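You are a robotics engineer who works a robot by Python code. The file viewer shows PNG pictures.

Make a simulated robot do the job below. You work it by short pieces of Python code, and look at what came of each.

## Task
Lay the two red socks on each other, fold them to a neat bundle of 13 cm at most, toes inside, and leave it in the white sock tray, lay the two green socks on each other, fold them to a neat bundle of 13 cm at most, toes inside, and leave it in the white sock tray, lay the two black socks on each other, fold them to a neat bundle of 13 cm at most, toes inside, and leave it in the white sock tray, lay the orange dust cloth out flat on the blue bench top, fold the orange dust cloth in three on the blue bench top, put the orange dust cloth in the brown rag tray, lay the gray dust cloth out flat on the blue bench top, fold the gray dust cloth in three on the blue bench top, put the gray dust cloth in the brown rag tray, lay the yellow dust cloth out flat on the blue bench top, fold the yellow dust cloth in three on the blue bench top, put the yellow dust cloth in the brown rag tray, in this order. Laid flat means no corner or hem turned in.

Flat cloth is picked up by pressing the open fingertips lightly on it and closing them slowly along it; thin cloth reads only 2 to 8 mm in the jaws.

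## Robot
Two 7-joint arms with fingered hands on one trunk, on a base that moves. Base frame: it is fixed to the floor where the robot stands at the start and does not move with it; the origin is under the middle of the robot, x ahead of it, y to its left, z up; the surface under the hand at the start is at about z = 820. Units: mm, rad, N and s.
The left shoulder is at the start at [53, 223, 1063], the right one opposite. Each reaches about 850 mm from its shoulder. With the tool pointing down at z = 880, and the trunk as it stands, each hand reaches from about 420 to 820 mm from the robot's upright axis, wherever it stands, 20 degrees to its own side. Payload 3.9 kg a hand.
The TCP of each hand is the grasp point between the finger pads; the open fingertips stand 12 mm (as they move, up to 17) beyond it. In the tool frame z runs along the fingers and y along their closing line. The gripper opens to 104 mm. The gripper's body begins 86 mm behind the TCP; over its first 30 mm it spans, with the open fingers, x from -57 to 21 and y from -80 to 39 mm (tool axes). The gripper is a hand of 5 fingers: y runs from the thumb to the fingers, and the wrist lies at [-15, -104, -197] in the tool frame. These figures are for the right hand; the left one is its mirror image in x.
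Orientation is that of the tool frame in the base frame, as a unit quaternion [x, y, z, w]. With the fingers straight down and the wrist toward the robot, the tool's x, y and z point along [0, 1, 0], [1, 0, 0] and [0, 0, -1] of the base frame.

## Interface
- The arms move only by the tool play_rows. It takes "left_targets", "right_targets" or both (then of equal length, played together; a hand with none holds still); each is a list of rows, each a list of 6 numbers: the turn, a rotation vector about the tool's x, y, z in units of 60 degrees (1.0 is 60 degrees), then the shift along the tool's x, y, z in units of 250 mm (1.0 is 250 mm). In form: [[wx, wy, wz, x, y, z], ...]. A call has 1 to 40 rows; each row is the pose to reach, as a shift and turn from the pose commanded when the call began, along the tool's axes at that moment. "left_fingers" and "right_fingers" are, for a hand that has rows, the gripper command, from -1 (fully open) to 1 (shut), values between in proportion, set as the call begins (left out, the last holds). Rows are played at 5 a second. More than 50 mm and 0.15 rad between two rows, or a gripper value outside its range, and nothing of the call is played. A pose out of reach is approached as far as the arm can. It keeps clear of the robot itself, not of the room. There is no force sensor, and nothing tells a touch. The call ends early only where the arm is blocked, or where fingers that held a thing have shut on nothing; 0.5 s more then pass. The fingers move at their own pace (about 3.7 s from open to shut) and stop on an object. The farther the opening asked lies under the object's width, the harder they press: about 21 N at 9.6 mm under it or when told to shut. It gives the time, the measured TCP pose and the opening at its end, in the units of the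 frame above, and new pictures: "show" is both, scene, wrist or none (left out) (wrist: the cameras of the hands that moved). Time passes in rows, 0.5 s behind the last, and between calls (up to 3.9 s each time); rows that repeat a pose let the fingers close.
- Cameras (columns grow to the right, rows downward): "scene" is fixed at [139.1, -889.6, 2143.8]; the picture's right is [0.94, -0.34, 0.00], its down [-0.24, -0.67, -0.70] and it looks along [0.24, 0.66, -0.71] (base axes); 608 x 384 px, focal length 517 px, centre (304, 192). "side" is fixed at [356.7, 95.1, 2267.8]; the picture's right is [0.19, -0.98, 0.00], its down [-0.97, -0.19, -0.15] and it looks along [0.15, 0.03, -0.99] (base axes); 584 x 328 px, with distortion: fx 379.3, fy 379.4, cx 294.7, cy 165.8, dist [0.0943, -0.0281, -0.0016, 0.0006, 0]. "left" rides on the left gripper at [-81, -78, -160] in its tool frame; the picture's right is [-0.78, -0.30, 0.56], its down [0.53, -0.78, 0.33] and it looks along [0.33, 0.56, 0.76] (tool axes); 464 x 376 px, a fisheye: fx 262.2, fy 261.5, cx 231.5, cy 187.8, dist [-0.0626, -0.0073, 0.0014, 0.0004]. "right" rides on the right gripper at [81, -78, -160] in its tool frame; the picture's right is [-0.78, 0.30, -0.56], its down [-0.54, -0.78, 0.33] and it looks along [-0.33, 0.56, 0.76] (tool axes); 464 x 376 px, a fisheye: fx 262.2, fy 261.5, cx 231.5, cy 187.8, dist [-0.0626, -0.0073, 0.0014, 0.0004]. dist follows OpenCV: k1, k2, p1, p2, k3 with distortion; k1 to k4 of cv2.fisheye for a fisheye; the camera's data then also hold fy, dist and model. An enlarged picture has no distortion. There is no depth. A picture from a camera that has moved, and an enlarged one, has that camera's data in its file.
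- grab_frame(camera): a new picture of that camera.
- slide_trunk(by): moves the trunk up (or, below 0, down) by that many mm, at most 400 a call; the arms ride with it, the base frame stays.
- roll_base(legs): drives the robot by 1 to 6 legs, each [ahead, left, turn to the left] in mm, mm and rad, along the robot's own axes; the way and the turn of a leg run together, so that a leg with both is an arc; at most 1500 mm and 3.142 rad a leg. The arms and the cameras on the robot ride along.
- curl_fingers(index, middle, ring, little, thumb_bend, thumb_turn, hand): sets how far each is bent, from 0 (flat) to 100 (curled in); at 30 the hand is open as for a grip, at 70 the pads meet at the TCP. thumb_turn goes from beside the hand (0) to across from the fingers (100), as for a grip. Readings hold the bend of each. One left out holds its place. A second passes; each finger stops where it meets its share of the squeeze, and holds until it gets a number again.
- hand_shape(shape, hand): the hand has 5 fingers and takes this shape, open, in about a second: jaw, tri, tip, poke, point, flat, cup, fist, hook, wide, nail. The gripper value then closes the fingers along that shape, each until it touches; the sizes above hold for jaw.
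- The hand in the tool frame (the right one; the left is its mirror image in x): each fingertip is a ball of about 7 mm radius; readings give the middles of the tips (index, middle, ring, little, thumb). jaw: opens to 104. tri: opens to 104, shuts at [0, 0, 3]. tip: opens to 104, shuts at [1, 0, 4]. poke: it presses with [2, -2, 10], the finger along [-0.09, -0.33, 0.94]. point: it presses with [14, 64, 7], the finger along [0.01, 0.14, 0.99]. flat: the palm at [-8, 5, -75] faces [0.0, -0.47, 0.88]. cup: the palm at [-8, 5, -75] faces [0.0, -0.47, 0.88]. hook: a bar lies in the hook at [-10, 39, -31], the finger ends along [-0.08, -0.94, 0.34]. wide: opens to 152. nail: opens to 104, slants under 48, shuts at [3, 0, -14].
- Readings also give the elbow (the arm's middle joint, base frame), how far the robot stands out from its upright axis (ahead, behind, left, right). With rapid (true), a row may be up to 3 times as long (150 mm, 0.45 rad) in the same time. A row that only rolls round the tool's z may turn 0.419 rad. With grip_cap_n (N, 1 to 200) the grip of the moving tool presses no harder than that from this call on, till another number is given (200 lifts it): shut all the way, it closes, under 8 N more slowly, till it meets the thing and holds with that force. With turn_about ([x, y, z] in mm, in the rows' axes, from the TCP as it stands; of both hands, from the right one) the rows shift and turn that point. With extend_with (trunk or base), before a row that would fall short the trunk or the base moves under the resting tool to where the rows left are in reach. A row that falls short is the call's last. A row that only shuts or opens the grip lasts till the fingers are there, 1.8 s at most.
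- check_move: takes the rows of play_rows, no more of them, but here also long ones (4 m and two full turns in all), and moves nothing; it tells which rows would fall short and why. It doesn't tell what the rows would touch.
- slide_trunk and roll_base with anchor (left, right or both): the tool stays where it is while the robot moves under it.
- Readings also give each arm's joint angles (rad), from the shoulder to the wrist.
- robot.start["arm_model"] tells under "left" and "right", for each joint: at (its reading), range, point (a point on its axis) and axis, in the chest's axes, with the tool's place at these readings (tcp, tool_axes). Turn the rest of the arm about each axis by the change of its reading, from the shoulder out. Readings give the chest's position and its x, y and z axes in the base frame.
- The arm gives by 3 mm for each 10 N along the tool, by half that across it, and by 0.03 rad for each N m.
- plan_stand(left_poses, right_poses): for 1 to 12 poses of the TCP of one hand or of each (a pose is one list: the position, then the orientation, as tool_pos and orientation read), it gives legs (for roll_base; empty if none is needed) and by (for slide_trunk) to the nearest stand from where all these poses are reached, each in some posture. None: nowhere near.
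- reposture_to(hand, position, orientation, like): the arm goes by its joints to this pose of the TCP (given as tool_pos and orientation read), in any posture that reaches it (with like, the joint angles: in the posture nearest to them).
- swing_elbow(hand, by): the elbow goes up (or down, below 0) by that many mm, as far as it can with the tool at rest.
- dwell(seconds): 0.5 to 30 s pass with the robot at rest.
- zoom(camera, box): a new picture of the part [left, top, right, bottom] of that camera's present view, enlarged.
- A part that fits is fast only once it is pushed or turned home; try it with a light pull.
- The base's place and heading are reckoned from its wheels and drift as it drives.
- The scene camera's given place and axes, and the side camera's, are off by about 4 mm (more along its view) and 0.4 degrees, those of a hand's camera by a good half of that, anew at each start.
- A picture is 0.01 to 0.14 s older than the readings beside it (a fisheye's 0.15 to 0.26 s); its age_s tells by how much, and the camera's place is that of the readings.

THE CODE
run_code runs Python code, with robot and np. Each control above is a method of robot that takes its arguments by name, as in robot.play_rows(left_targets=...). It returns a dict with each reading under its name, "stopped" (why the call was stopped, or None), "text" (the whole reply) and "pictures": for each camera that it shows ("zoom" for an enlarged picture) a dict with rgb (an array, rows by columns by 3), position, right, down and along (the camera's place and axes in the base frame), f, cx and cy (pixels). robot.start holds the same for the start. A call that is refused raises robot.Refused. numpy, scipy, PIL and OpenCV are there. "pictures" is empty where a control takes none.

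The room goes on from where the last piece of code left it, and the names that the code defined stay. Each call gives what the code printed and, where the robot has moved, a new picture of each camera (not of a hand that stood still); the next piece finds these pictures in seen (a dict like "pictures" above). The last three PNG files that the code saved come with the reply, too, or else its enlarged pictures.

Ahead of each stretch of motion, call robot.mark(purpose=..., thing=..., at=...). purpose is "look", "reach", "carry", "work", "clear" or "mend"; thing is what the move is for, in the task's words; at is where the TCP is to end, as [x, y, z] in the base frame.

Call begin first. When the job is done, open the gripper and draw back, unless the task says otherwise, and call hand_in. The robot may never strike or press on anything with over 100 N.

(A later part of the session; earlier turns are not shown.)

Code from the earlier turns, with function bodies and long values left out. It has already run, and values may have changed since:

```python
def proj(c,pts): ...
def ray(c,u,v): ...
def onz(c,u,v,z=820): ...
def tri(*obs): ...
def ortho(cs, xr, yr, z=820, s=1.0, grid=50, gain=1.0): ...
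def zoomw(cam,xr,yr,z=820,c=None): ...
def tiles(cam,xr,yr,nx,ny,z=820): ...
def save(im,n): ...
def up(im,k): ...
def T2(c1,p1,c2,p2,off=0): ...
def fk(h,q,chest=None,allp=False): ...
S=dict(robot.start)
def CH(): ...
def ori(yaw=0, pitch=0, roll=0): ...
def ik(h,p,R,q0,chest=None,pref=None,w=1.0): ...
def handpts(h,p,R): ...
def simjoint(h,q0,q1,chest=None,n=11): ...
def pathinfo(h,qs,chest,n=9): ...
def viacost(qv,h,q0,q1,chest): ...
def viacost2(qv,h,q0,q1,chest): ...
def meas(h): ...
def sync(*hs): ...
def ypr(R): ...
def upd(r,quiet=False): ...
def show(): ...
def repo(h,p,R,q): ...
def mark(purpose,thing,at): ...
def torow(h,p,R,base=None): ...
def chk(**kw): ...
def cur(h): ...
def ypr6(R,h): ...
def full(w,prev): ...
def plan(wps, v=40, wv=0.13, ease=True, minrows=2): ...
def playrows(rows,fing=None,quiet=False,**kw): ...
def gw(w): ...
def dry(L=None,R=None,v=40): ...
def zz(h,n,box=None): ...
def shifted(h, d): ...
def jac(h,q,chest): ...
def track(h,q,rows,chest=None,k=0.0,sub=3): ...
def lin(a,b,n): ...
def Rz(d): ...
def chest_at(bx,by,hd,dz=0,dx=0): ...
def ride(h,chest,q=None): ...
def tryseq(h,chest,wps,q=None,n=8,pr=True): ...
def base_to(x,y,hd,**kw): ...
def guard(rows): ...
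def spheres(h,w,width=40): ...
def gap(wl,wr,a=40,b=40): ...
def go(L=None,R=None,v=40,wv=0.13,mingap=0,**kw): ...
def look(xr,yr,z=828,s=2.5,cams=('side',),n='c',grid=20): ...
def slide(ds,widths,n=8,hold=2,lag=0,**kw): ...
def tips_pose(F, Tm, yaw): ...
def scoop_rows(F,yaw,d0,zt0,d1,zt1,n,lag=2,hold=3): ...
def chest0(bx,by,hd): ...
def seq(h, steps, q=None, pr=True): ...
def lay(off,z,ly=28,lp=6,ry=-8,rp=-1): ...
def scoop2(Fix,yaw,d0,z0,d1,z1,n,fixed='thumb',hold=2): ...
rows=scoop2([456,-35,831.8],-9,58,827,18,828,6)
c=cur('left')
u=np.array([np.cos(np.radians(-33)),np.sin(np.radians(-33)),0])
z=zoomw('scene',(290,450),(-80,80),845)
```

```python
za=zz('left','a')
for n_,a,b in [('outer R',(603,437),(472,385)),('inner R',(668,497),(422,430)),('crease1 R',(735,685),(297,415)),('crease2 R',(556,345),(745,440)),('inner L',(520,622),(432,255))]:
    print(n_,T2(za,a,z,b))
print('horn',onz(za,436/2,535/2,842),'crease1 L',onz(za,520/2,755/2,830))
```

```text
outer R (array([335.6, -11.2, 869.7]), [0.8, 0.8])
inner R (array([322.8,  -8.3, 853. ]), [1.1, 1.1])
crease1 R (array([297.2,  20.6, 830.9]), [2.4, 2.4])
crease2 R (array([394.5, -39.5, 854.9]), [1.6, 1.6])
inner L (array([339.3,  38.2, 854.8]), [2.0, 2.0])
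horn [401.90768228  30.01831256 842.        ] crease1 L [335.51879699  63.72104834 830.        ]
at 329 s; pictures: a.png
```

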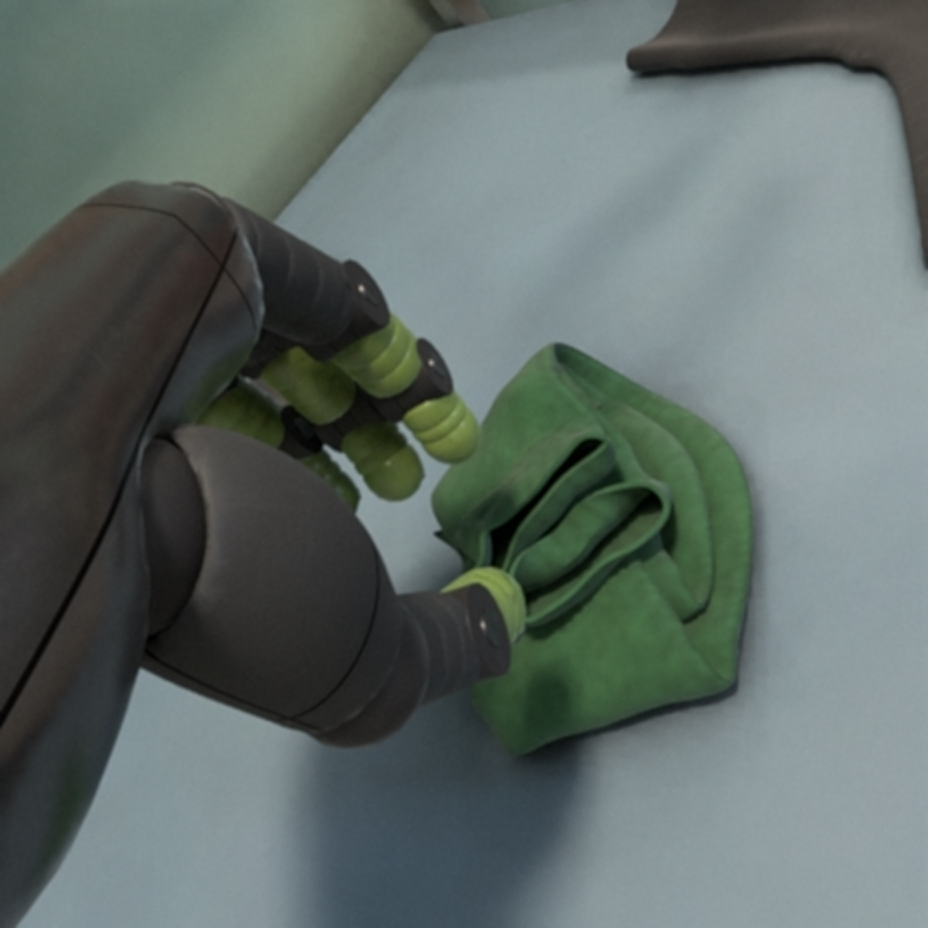

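```python
def scoop3(F0,F1,yaw,d0,z0,d1,z1,n,hold=3):
    u=np.array([np.cos(np.radians(yaw)),np.sin(np.radians(yaw)),0]); rows=[]
    for s in list(np.linspace(0,1,n+1))+[1]*hold:
        F=np.array(F0,float)*(1-s)+np.array(F1,float)*s; M=F-u*(d0+(d1-d0)*s); M[2]=z0+(z1-z0)*s
        rows.append(tips_pose(F,M,yaw)[0])
    return np.array(rows)
mark('reach','green socks',[338,24,840])
rows=scoop3([356,10,842],[347,17,841],-38,64,827.3,20,830.5,8); print(rows.round(1))
go(L=[[334,27,885,-38,15,0],[332,29,860,-38,13,0],list(rows[0])],v=[14,12,8],wl=52)
zz('left','c');
playrows({'left':rows[1:]},{'left':1})
print(S['left_fingertips'])
zz('left','a');
z=zoomw('scene',(290,450),(-80,80),845); save(up(z['rgb'],2),'b')
```

```text
[[330.2  30.2 838.1 -38.   12.9   0. ]
 [331.2  29.4 838.2 -38.   13.6   0. ]
 [332.2  28.6 838.3 -38.   14.4   0. ]
 [333.2  27.8 838.4 -38.   15.4   0. ]
 [334.2  27.  838.6 -38.   16.7   0. ]
 [335.1  26.3 838.7 -38.   18.3   0. ]
 [336.1  25.5 838.8 -38.   20.4   0. ]
 [337.   24.8 838.8 -38.   23.4   0. ]
 [337.8  24.2 838.8 -38.   27.7   0. ]
 [337.8  24.2 838.8 -38.   27.7   0. ]
 [337.8  24.2 838.8 -38.   27.7   0. ]
 [337.8  24.2 838.8 -38.   27.7   0. ]]
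left [329.9  30.4 839.9] ypr [-38.   13.    0.3] w 50.5 q [ 1.84  0.62 -1.89  2.06  0.8  -0.65  0.99] elb [101.0, 399.0, 1089.0] ('err', array([-0.3,  0.2,  1.8]))
right [ 399.2 -285.4  949.8] ypr [-0.2 -0.2  0.1] w 31.4 q [ 1.58  1.26 -1.11  2.11 -1.99  1.54 -2.14] elb [139.0, -543.0, 1056.0] ('err', array([-0.8, -0.4, -0.2]))
t 330.7 base [-137.4, -60.1, 0.212] chest [-122.9, -58.1, 1069.0] 8.7 [-186.0, 206.0]
left [337.5  24.6 840.8] ypr [-38.   28.    0.1] w 0.0 q [ 1.55  0.73 -1.71  2.11  0.33 -0.58  1.15] elb [72.0, 421.0, 1016.0] ('err', array([-0.3,  0.4,  2. ]))
right [ 399.4 -285.5  949.5] ypr [-0.2 -0.2  0.1] w 31.4 q [ 1.58  1.26 -1.11  2.11 -1.99  1.53 -2.14] elb [139.0, -543.0, 1056.0] ('err', array([-0.6, -0.5, -0.5]))
t 333.4 base [-137.4, -60.1, 0.212] chest [-123.1, -58.2, 1068.9] 8.7 [-186.0, 206.0]
[[-5.5, 3.9, 4.3], [11.8, 4.1, 5.2], [26.9, -0.1, 0.7], [42.9, 2.0, -12.8], [-0.4, -13.8, 5.0]]
at 334 s; pictures: scene, left, side, c.png, a.png, b.png
```

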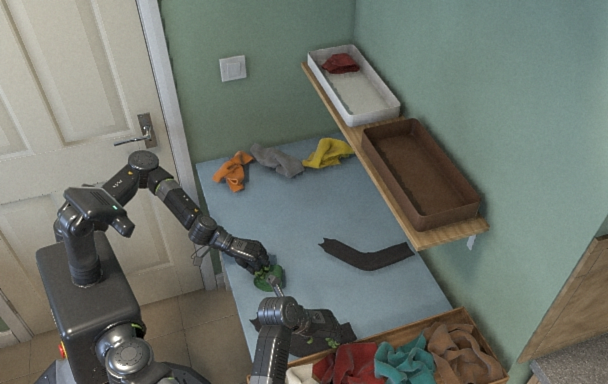

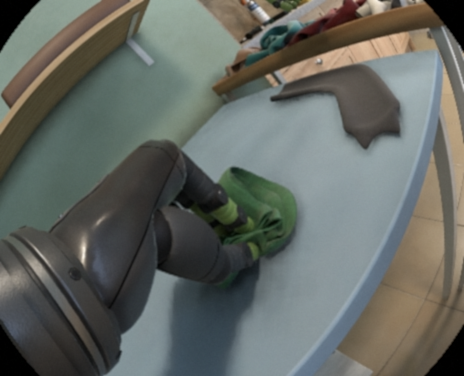

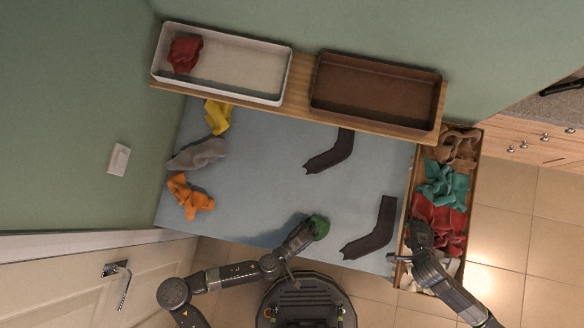

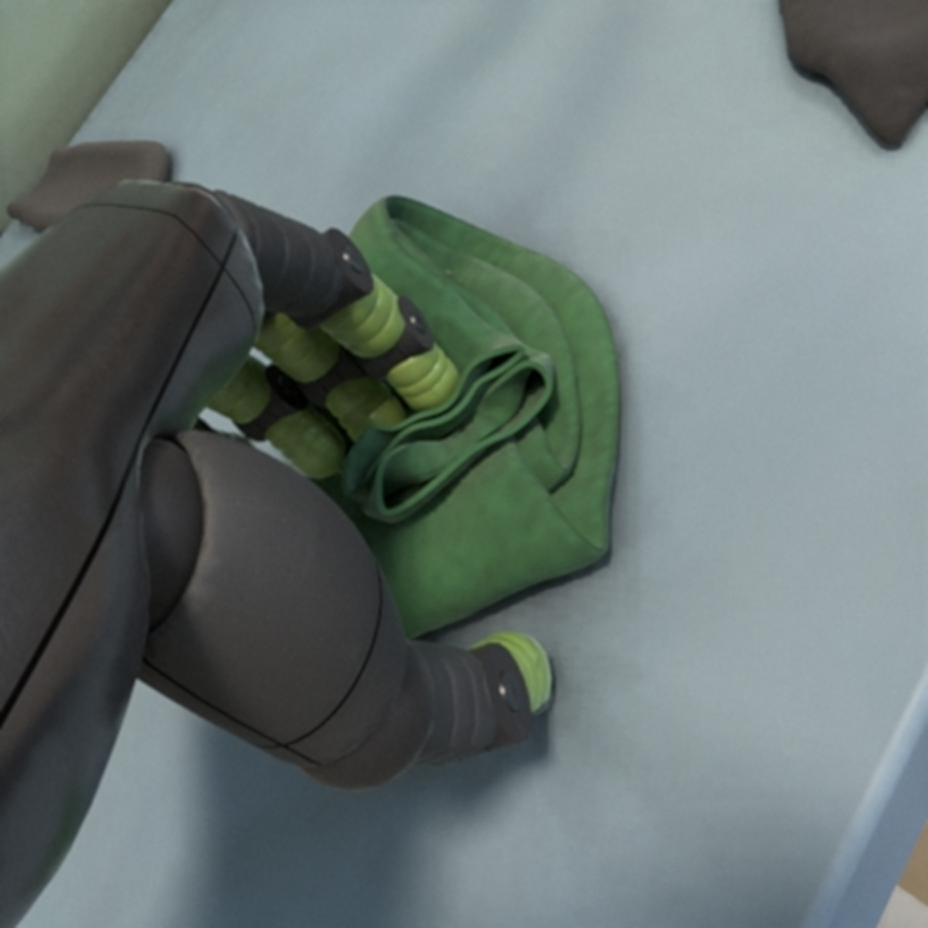

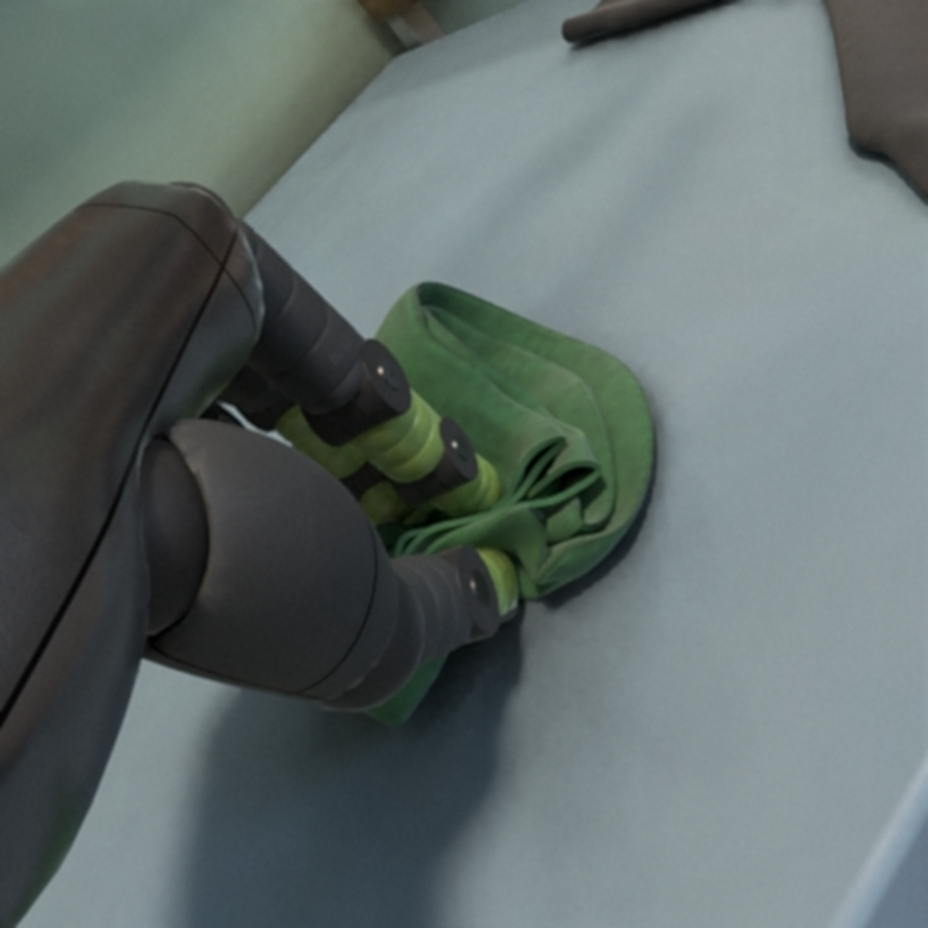

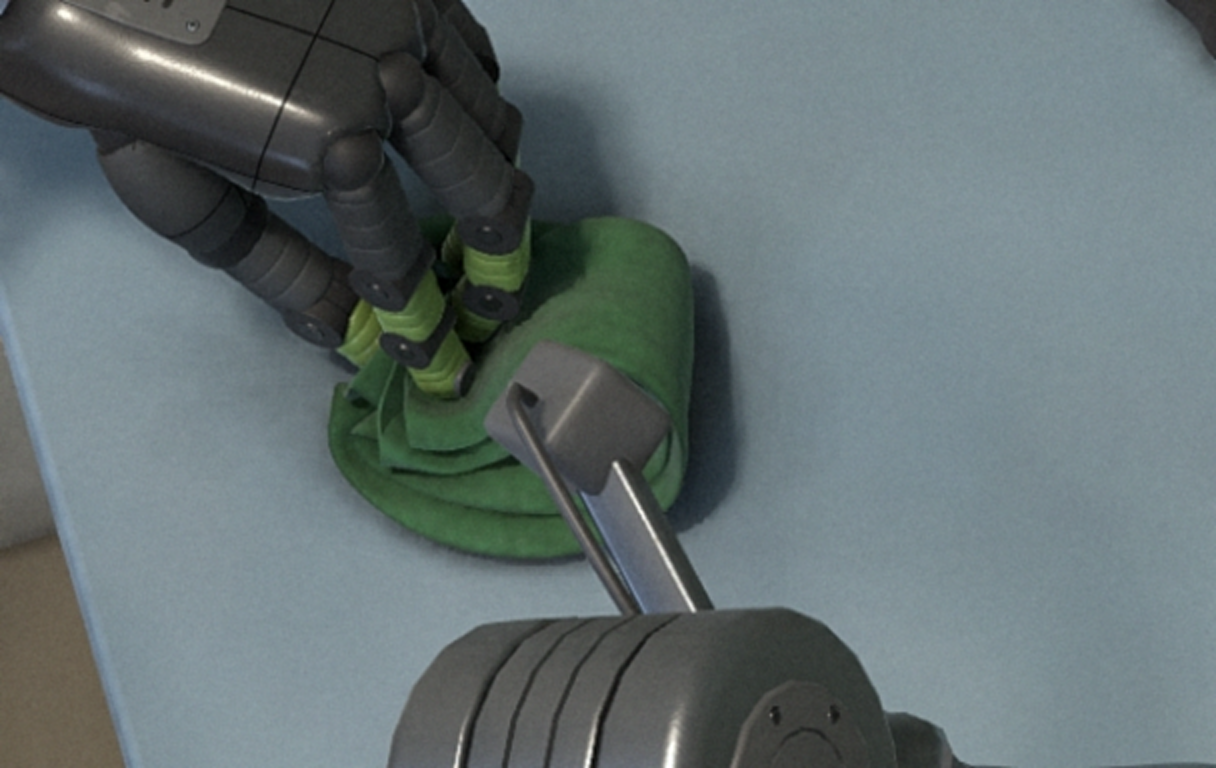

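```python
mark('carry','green socks',[758,262,1207])
go(L=[[344,20,870,-37,28,0],[365,20,935,-30,30,0]],v=[12,22])
zz('left','a');
z=zoomw('scene',(290,450),(-70,90),900); save(up(z['rgb'],2),'b')
for st in [(38,-20,0),(38,-10,3)]:
    print(st)
    top=lambda bx,by,hd:(np.array([bx,by,1271.])+Rz(hd)@[-25.5,0,0],Rz(hd))
    seq('left',[(CH(),[[420,60,1150,-10,40,0]]),(top(-137.4,-60,12.1),[],200),(top(*st),[[800,262,1310,-10,30,0],[758,262,1207,-10,15,0],[570,150,1150,30,2,0]]),(chest0(*st),[[570,80,833,35,2,0]],-200)])
    seq('right',[(CH(),[]),(top(-137.4,-60,12.1),[],200),(top(*st),[]),(chest0(*st),[[805,-30,833,0,0,0]],-200)])
```

```text
left [364.7  20.  935.3] ypr [-30.1  30.1   0.2] w 0.0 q [ 1.77  0.67 -1.65  2.13  0.52 -0.78  1.23] elb [93.0, 408.0, 1074.0] ('err', array([-0.3,  0. ,  0.3]))
right [ 399.6 -285.5  949.4] ypr [-0.2 -0.2  0.1] w 31.4 q [ 1.58  1.26 -1.1   2.12 -1.99  1.54 -2.14] elb [139.0, -543.0, 1055.0] ('err', array([-0.4, -0.5, -0.6]))
t 335.6 base [-137.4, -60.1, 0.212] chest [-121.9, -58.0, 1067.2] 8.9 [-186.0, 206.0]
(38, -20, 0)
left ride [364.  18. 936. -30.  30.   0.]
  left [ 420.   60. 1150.  -10.   40.    0.] q [ 2.13  0.58 -1.48  1.93  0.79 -1.08  1.25] elb [  92.  380. 1177.] ymax 405.0 zmin 1087.0 wr [ 219.  111. 1234.] err 0
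left ride [ 420.   60. 1350.  -10.   40.    0.]
left ride [ 608.  -20. 1350.  -22.   40.    0.]
  left [ 800.  262. 1310.  -10.   30.    0.] q [ 1.84  0.57 -1.58  0.8   1.54 -0.66  0.11] elb [ 328.  360. 1350.] ymax 393.0 zmin 1350.0 wr [ 616.  310. 1429.] err 0
  left [ 758.  262. 1207.  -10.   15.    0.] q [ 1.79  0.64 -1.66  0.96  1.53 -0.8   0.21] elb [ 321.  380. 1329.] ymax 380.0 zmin 1329.0 wr [ 611.  303. 1370.] err 0
  left [ 570.  150. 1150.   30.    2.    0.] q [ 1.95  0.6  -1.85  1.77  1.19 -1.52  1.69] elb [ 316.  369. 1372.] ymax 398.0 zmin 1339.0 wr [ 466.  107. 1343.] err 0
left ride [570. 150. 950.  30.   2.   0.]
  left [570.  80. 833.  35.   2.   0.] q [ 1.88  0.4  -1.88  1.84  1.05 -1.62  2.08] elb [ 400.  312. 1107.] ymax 378.0 zmin 1107.0 wr [ 470.   28. 1026.] err 0
right ride [ 399. -287.  950.   -0.   -0.    0.]
right ride [ 399. -287. 1150.   -0.   -0.    0.]
right ride [ 515. -355. 1150.  -12.   -0.    0.]
right ride [ 515. -355.  950.  -12.   -0.    0.]
  right [805. -30. 833.   0.   0.   0.] q [ 1.65 -0.25 -1.31  0.15 -2.15  0.95 -2.65] elb [ 406. -145. 1045.] ymax -145.0 zmin 1020.0 wr [ 693.  -46. 1030.] err 8
(38, -10, 3)
left ride [364.  18. 936. -30.  30.   0.]
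  left [ 420.   60. 1150.  -10.   40.    0.] q [ 2.13  0.58 -1.48  1.93  0.79 -1.08  1.25] elb [  92.  380. 1177.] ymax 405.0 zmin 1087.0 wr [ 219.  111. 1234.] err 0
left ride [ 420.   60. 1350.  -10.   40.    0.]
left ride [ 607.   20. 1350.  -19.   40.    0.]
  left [ 800.  262. 1310.  -10.   30.    0.] q [ 1.83  0.45 -1.55  0.71  1.57 -0.66  0.06] elb [ 327.  351. 1349.] ymax 400.0 zmin 1349.0 wr [ 616.  310. 1429.] err 0
  left [ 758.  262. 1207.  -10.   15.    0.] q [ 1.77  0.53 -1.64  0.89  1.54 -0.8   0.18] elb [ 319.  375. 1329.] ymax 375.0 zmin 1329.0 wr [ 611.  303. 1370.] err 0
  left [ 570.  150. 1150.   30.    2.    0.] q [ 1.95  0.5  -1.84  1.71  1.2  -1.5   1.69] elb [ 311.  365. 1376.] ymax 395.0 zmin 1340.0 wr [ 466.  107. 1343.] err 0
left ride [570. 150. 950.  30.   2.   0.]
  left [570.  80. 833.  35.   2.   0.] q [ 1.89  0.3  -1.88  1.77  1.07 -1.59  2.07] elb [ 393.  310. 1109.] ymax 376.0 zmin 1109.0 wr [ 470.   28. 1026.] err 0
right ride [ 399. -287.  950.   -0.   -0.    0.]
right ride [ 399. -287. 1150.   -0.   -0.    0.]
right ride [ 532. -319. 1150.   -9.   -0.    0.]
right ride [ 532. -319.  950.   -9.   -0.    0.]
  right [805. -30. 833.   0.   0.   0.] q [ 1.61 -0.05 -1.29  0.43 -2.24  1.04 -2.53] elb [ 428. -178. 1031.] ymax -178.0 zmin 1019.0 wr [ 701.  -45. 1030.] err 0
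at 336 s; pictures: scene, left, side, a.png, b.png
```

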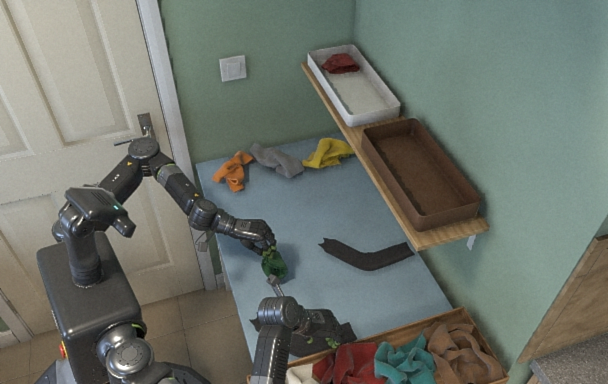

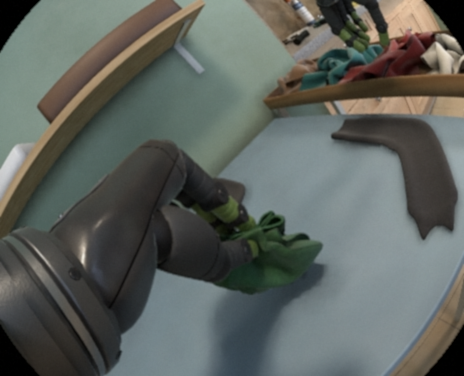

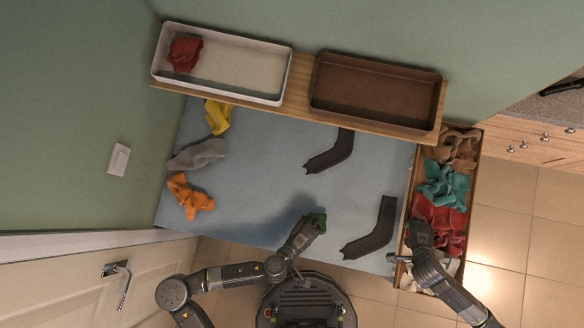

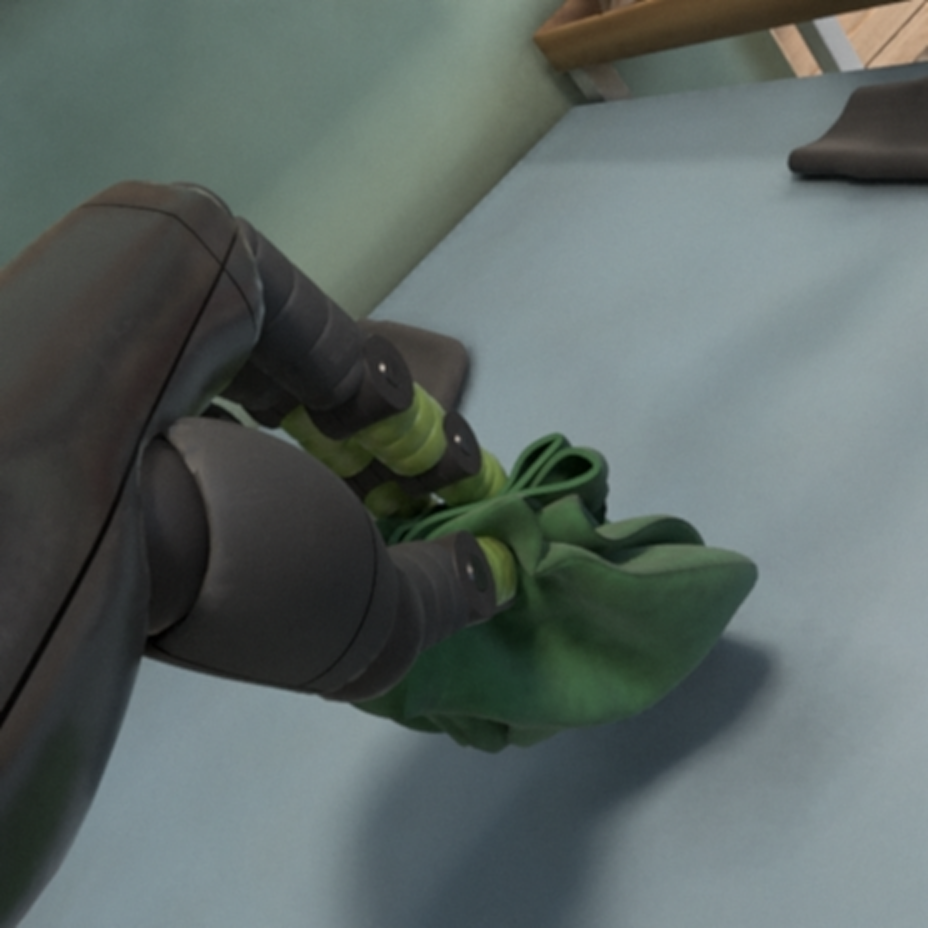

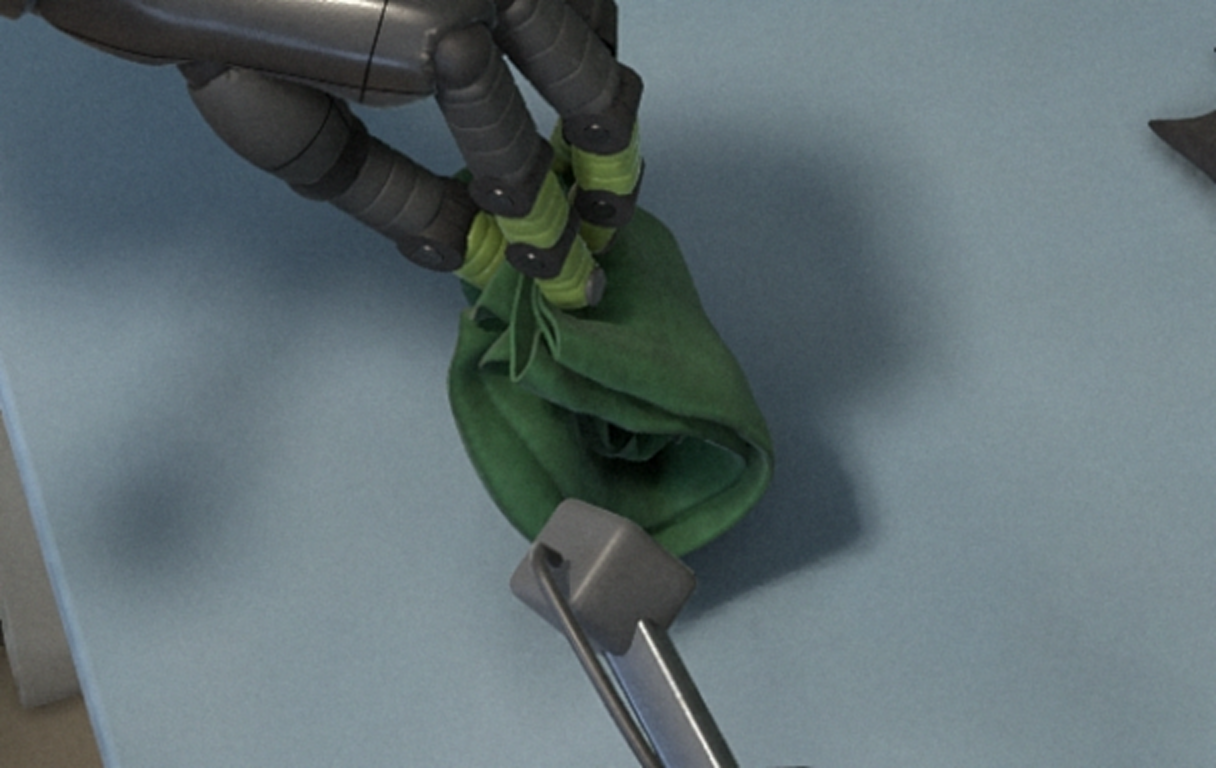

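```python
go(L=[[410,70,1145,-10,36,0]],v=40,quiet=True)
r=robot.slide_trunk(by=200); upd(r,True); sync()
base_to(38,-20,5)
go(L=[[720,170,1340,-12,33,0],[788,268,1300,-6,30,0]],v=36)
ims=look((640,880),(170,400),z=1227,cams=('side','left','scene'),s=2)
z=zoomw('scene',(680,870),(190,400),1250); save(up(z['rgb'],2),'a')
zb=zz('left','b',[80,60,380,360])
```

```text
left [ 600.4   36.9 1343.8] ypr [-17.3  36.   -0. ] w 0.0 q [ 1.53  0.42 -0.94  1.79  0.69 -1.31  0.8 ] elb [325.0, 346.0, 1270.0] ('err', array([0., 0., 0.]))
right [ 544.6 -314.5 1149. ] ypr [-7.5  0.1 -0.1] w 31.4 q [ 1.28  1.13 -0.96  1.97 -2.09  1.56 -2.23] elb [241.0, -519.0, 1238.0] ('err', array([0., 0., 0.]))
t 343.6 base [36.2, -22.6, 0.084] chest [12.7, -25.2, 1270.7] 0.2 [-385.0, 6.0]
left [ 786.   268.3 1301. ] ypr [-6.  30.1  0.2] w 0.0 q [ 1.59  0.41 -0.9   0.82  0.96 -0.89  0.11] elb [327.0, 342.0, 1288.0] ('err', array([-2. ,  0.3,  1. ]))
right [ 543.  -314.4 1149.8] ypr [-7.5  0.2  0. ] w 31.4 q [ 1.28  1.13 -0.96  1.97 -2.09  1.56 -2.23] elb [240.0, -520.0, 1238.0] ('err', array([-1.6,  0.1,  0.8]))
t 346.2 base [36.1, -22.6, 0.084] chest [11.5, -24.8, 1270.6] 0.1 [-385.0, 6.0]
at 347 s; pictures: scene, right, left, side, c.png, a.png, b.png
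```

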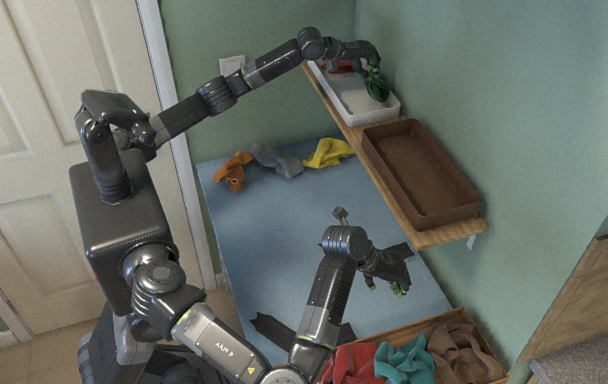

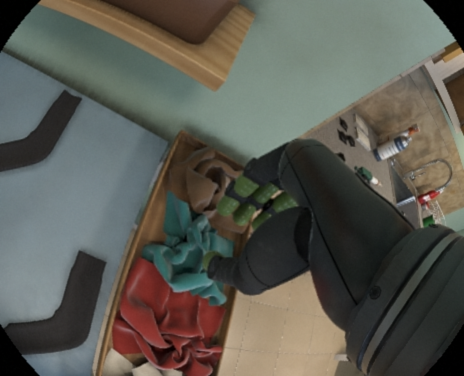

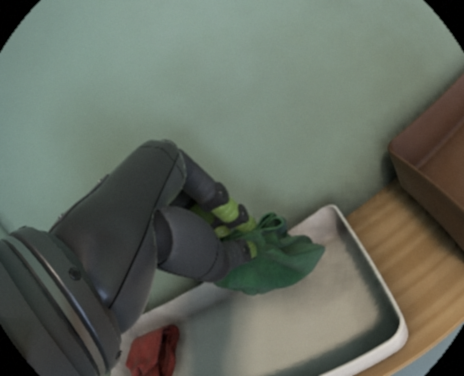

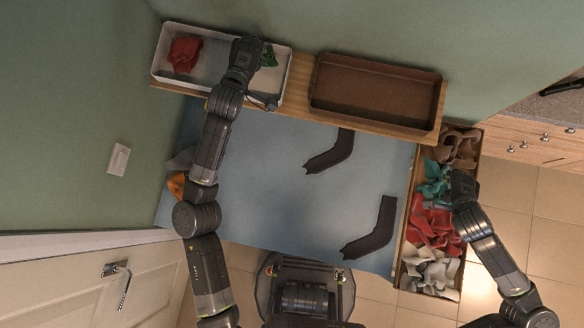

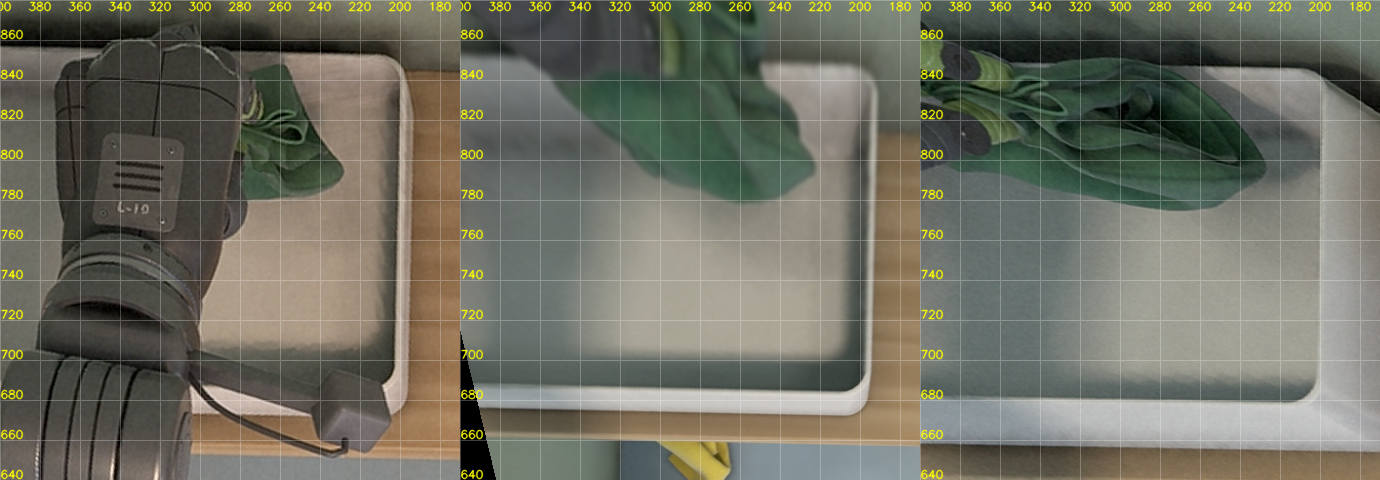

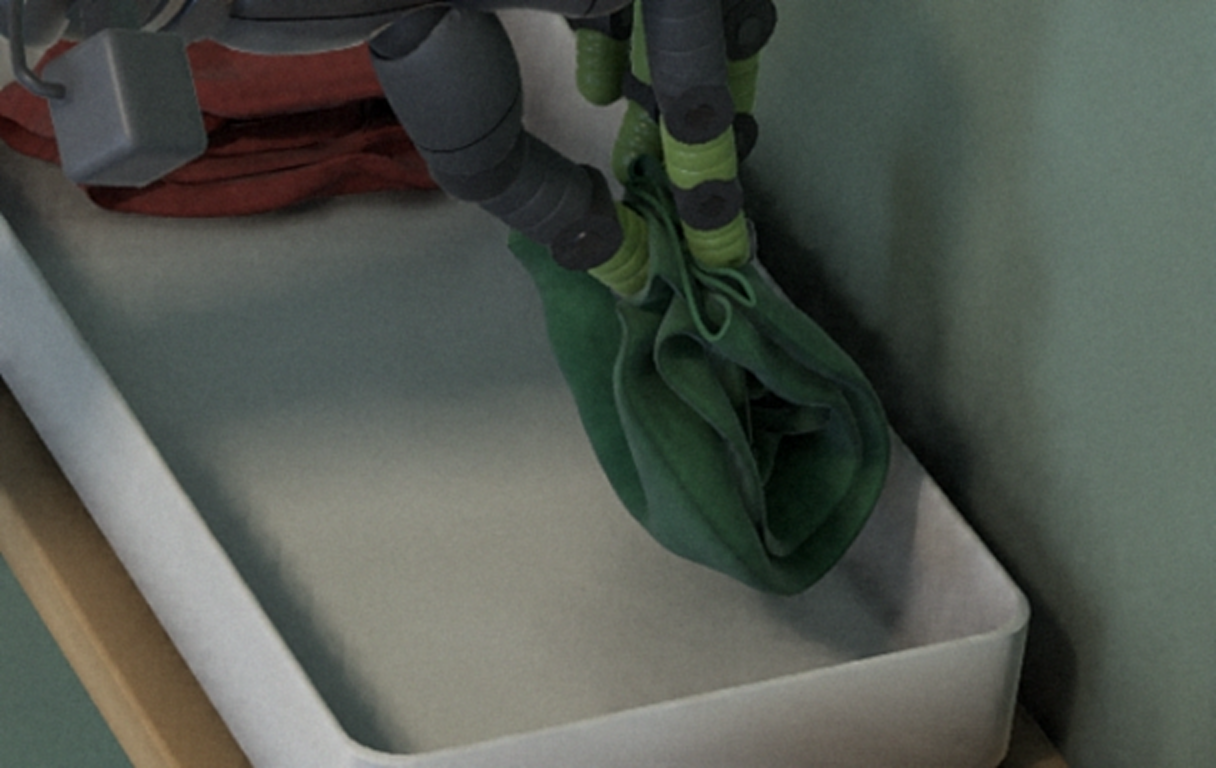

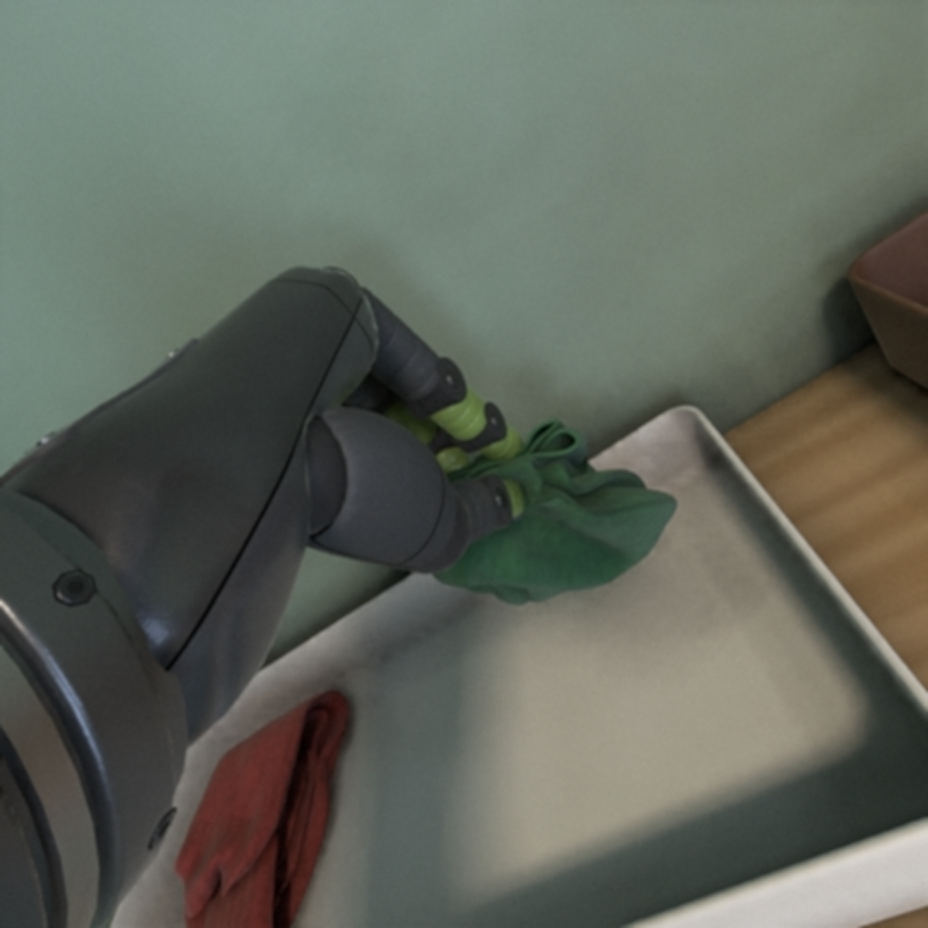

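```python
go(L=[[790,268,1262,-5,27,0],[783,268,1238,-5,23,0],[766,268,1218,-5,19,0],[754,268,1208,-5,16,0]],v=13)
z=zoomw('scene',(680,870),(190,400),1220); save(up(z['rgb'],2),'c')
mark('clear','green socks',[700,240,1290])
c=cur('left')
playrows({'left':np.array([c+np.array([-10,1,3,0,0,0])*s for s in (0.15,.4,.7,1,1)])},{'left':gw(26)},quiet=True)
go(L=[[741,268,1242,-5,16,0],[700,262,1295,0,18,0]],v=[12,28])
z=zoomw('scene',(680,870),(190,400),1210); save(up(z['rgb'],2),'a')
zb=zz('left','b',[80,60,380,360])
```

```text
left [ 752.6  267.8 1210. ] ypr [-5.1 16.4 -0. ] w 0.0 q [ 1.48  0.45 -0.92  0.92  0.95 -1.07  0.18] elb [321.0, 353.0, 1257.0] ('err', array([-1.4, -0.2,  2. ]))
right [ 543.1 -314.7 1149.7] ypr [-7.5  0.2  0. ] w 31.4 q [ 1.28  1.13 -0.96  1.97 -2.09  1.56 -2.23] elb [240.0, -520.0, 1238.0] ('err', array([-1.5, -0.2,  0.7]))
t 349.1 base [36.2, -22.6, 0.084] chest [11.2, -24.9, 1270.6] 0.1 [-385.0, 6.0]
left [ 697.9  261.4 1296. ] ypr [-0.1 18.  -0.1] w 25.4 q [ 1.59  0.55 -0.94  1.21  0.9  -1.29  0.43] elb [304.0, 382.0, 1287.0] ('err', array([-2.1, -0.6,  1. ]))
right [ 543.3 -314.5 1149.6] ypr [-7.5  0.2 -0.1] w 31.4 q [ 1.28  1.13 -0.96  1.97 -2.09  1.56 -2.23] elb [240.0, -520.0, 1238.0] ('err', array([-1.3,  0. ,  0.6]))
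t 352.8 base [36.1, -22.6, 0.084] chest [11.2, -24.8, 1270.6] 0.1 [-385.0, 6.0]
at 353 s; pictures: scene, left, side, c.png, a.png, b.png
```

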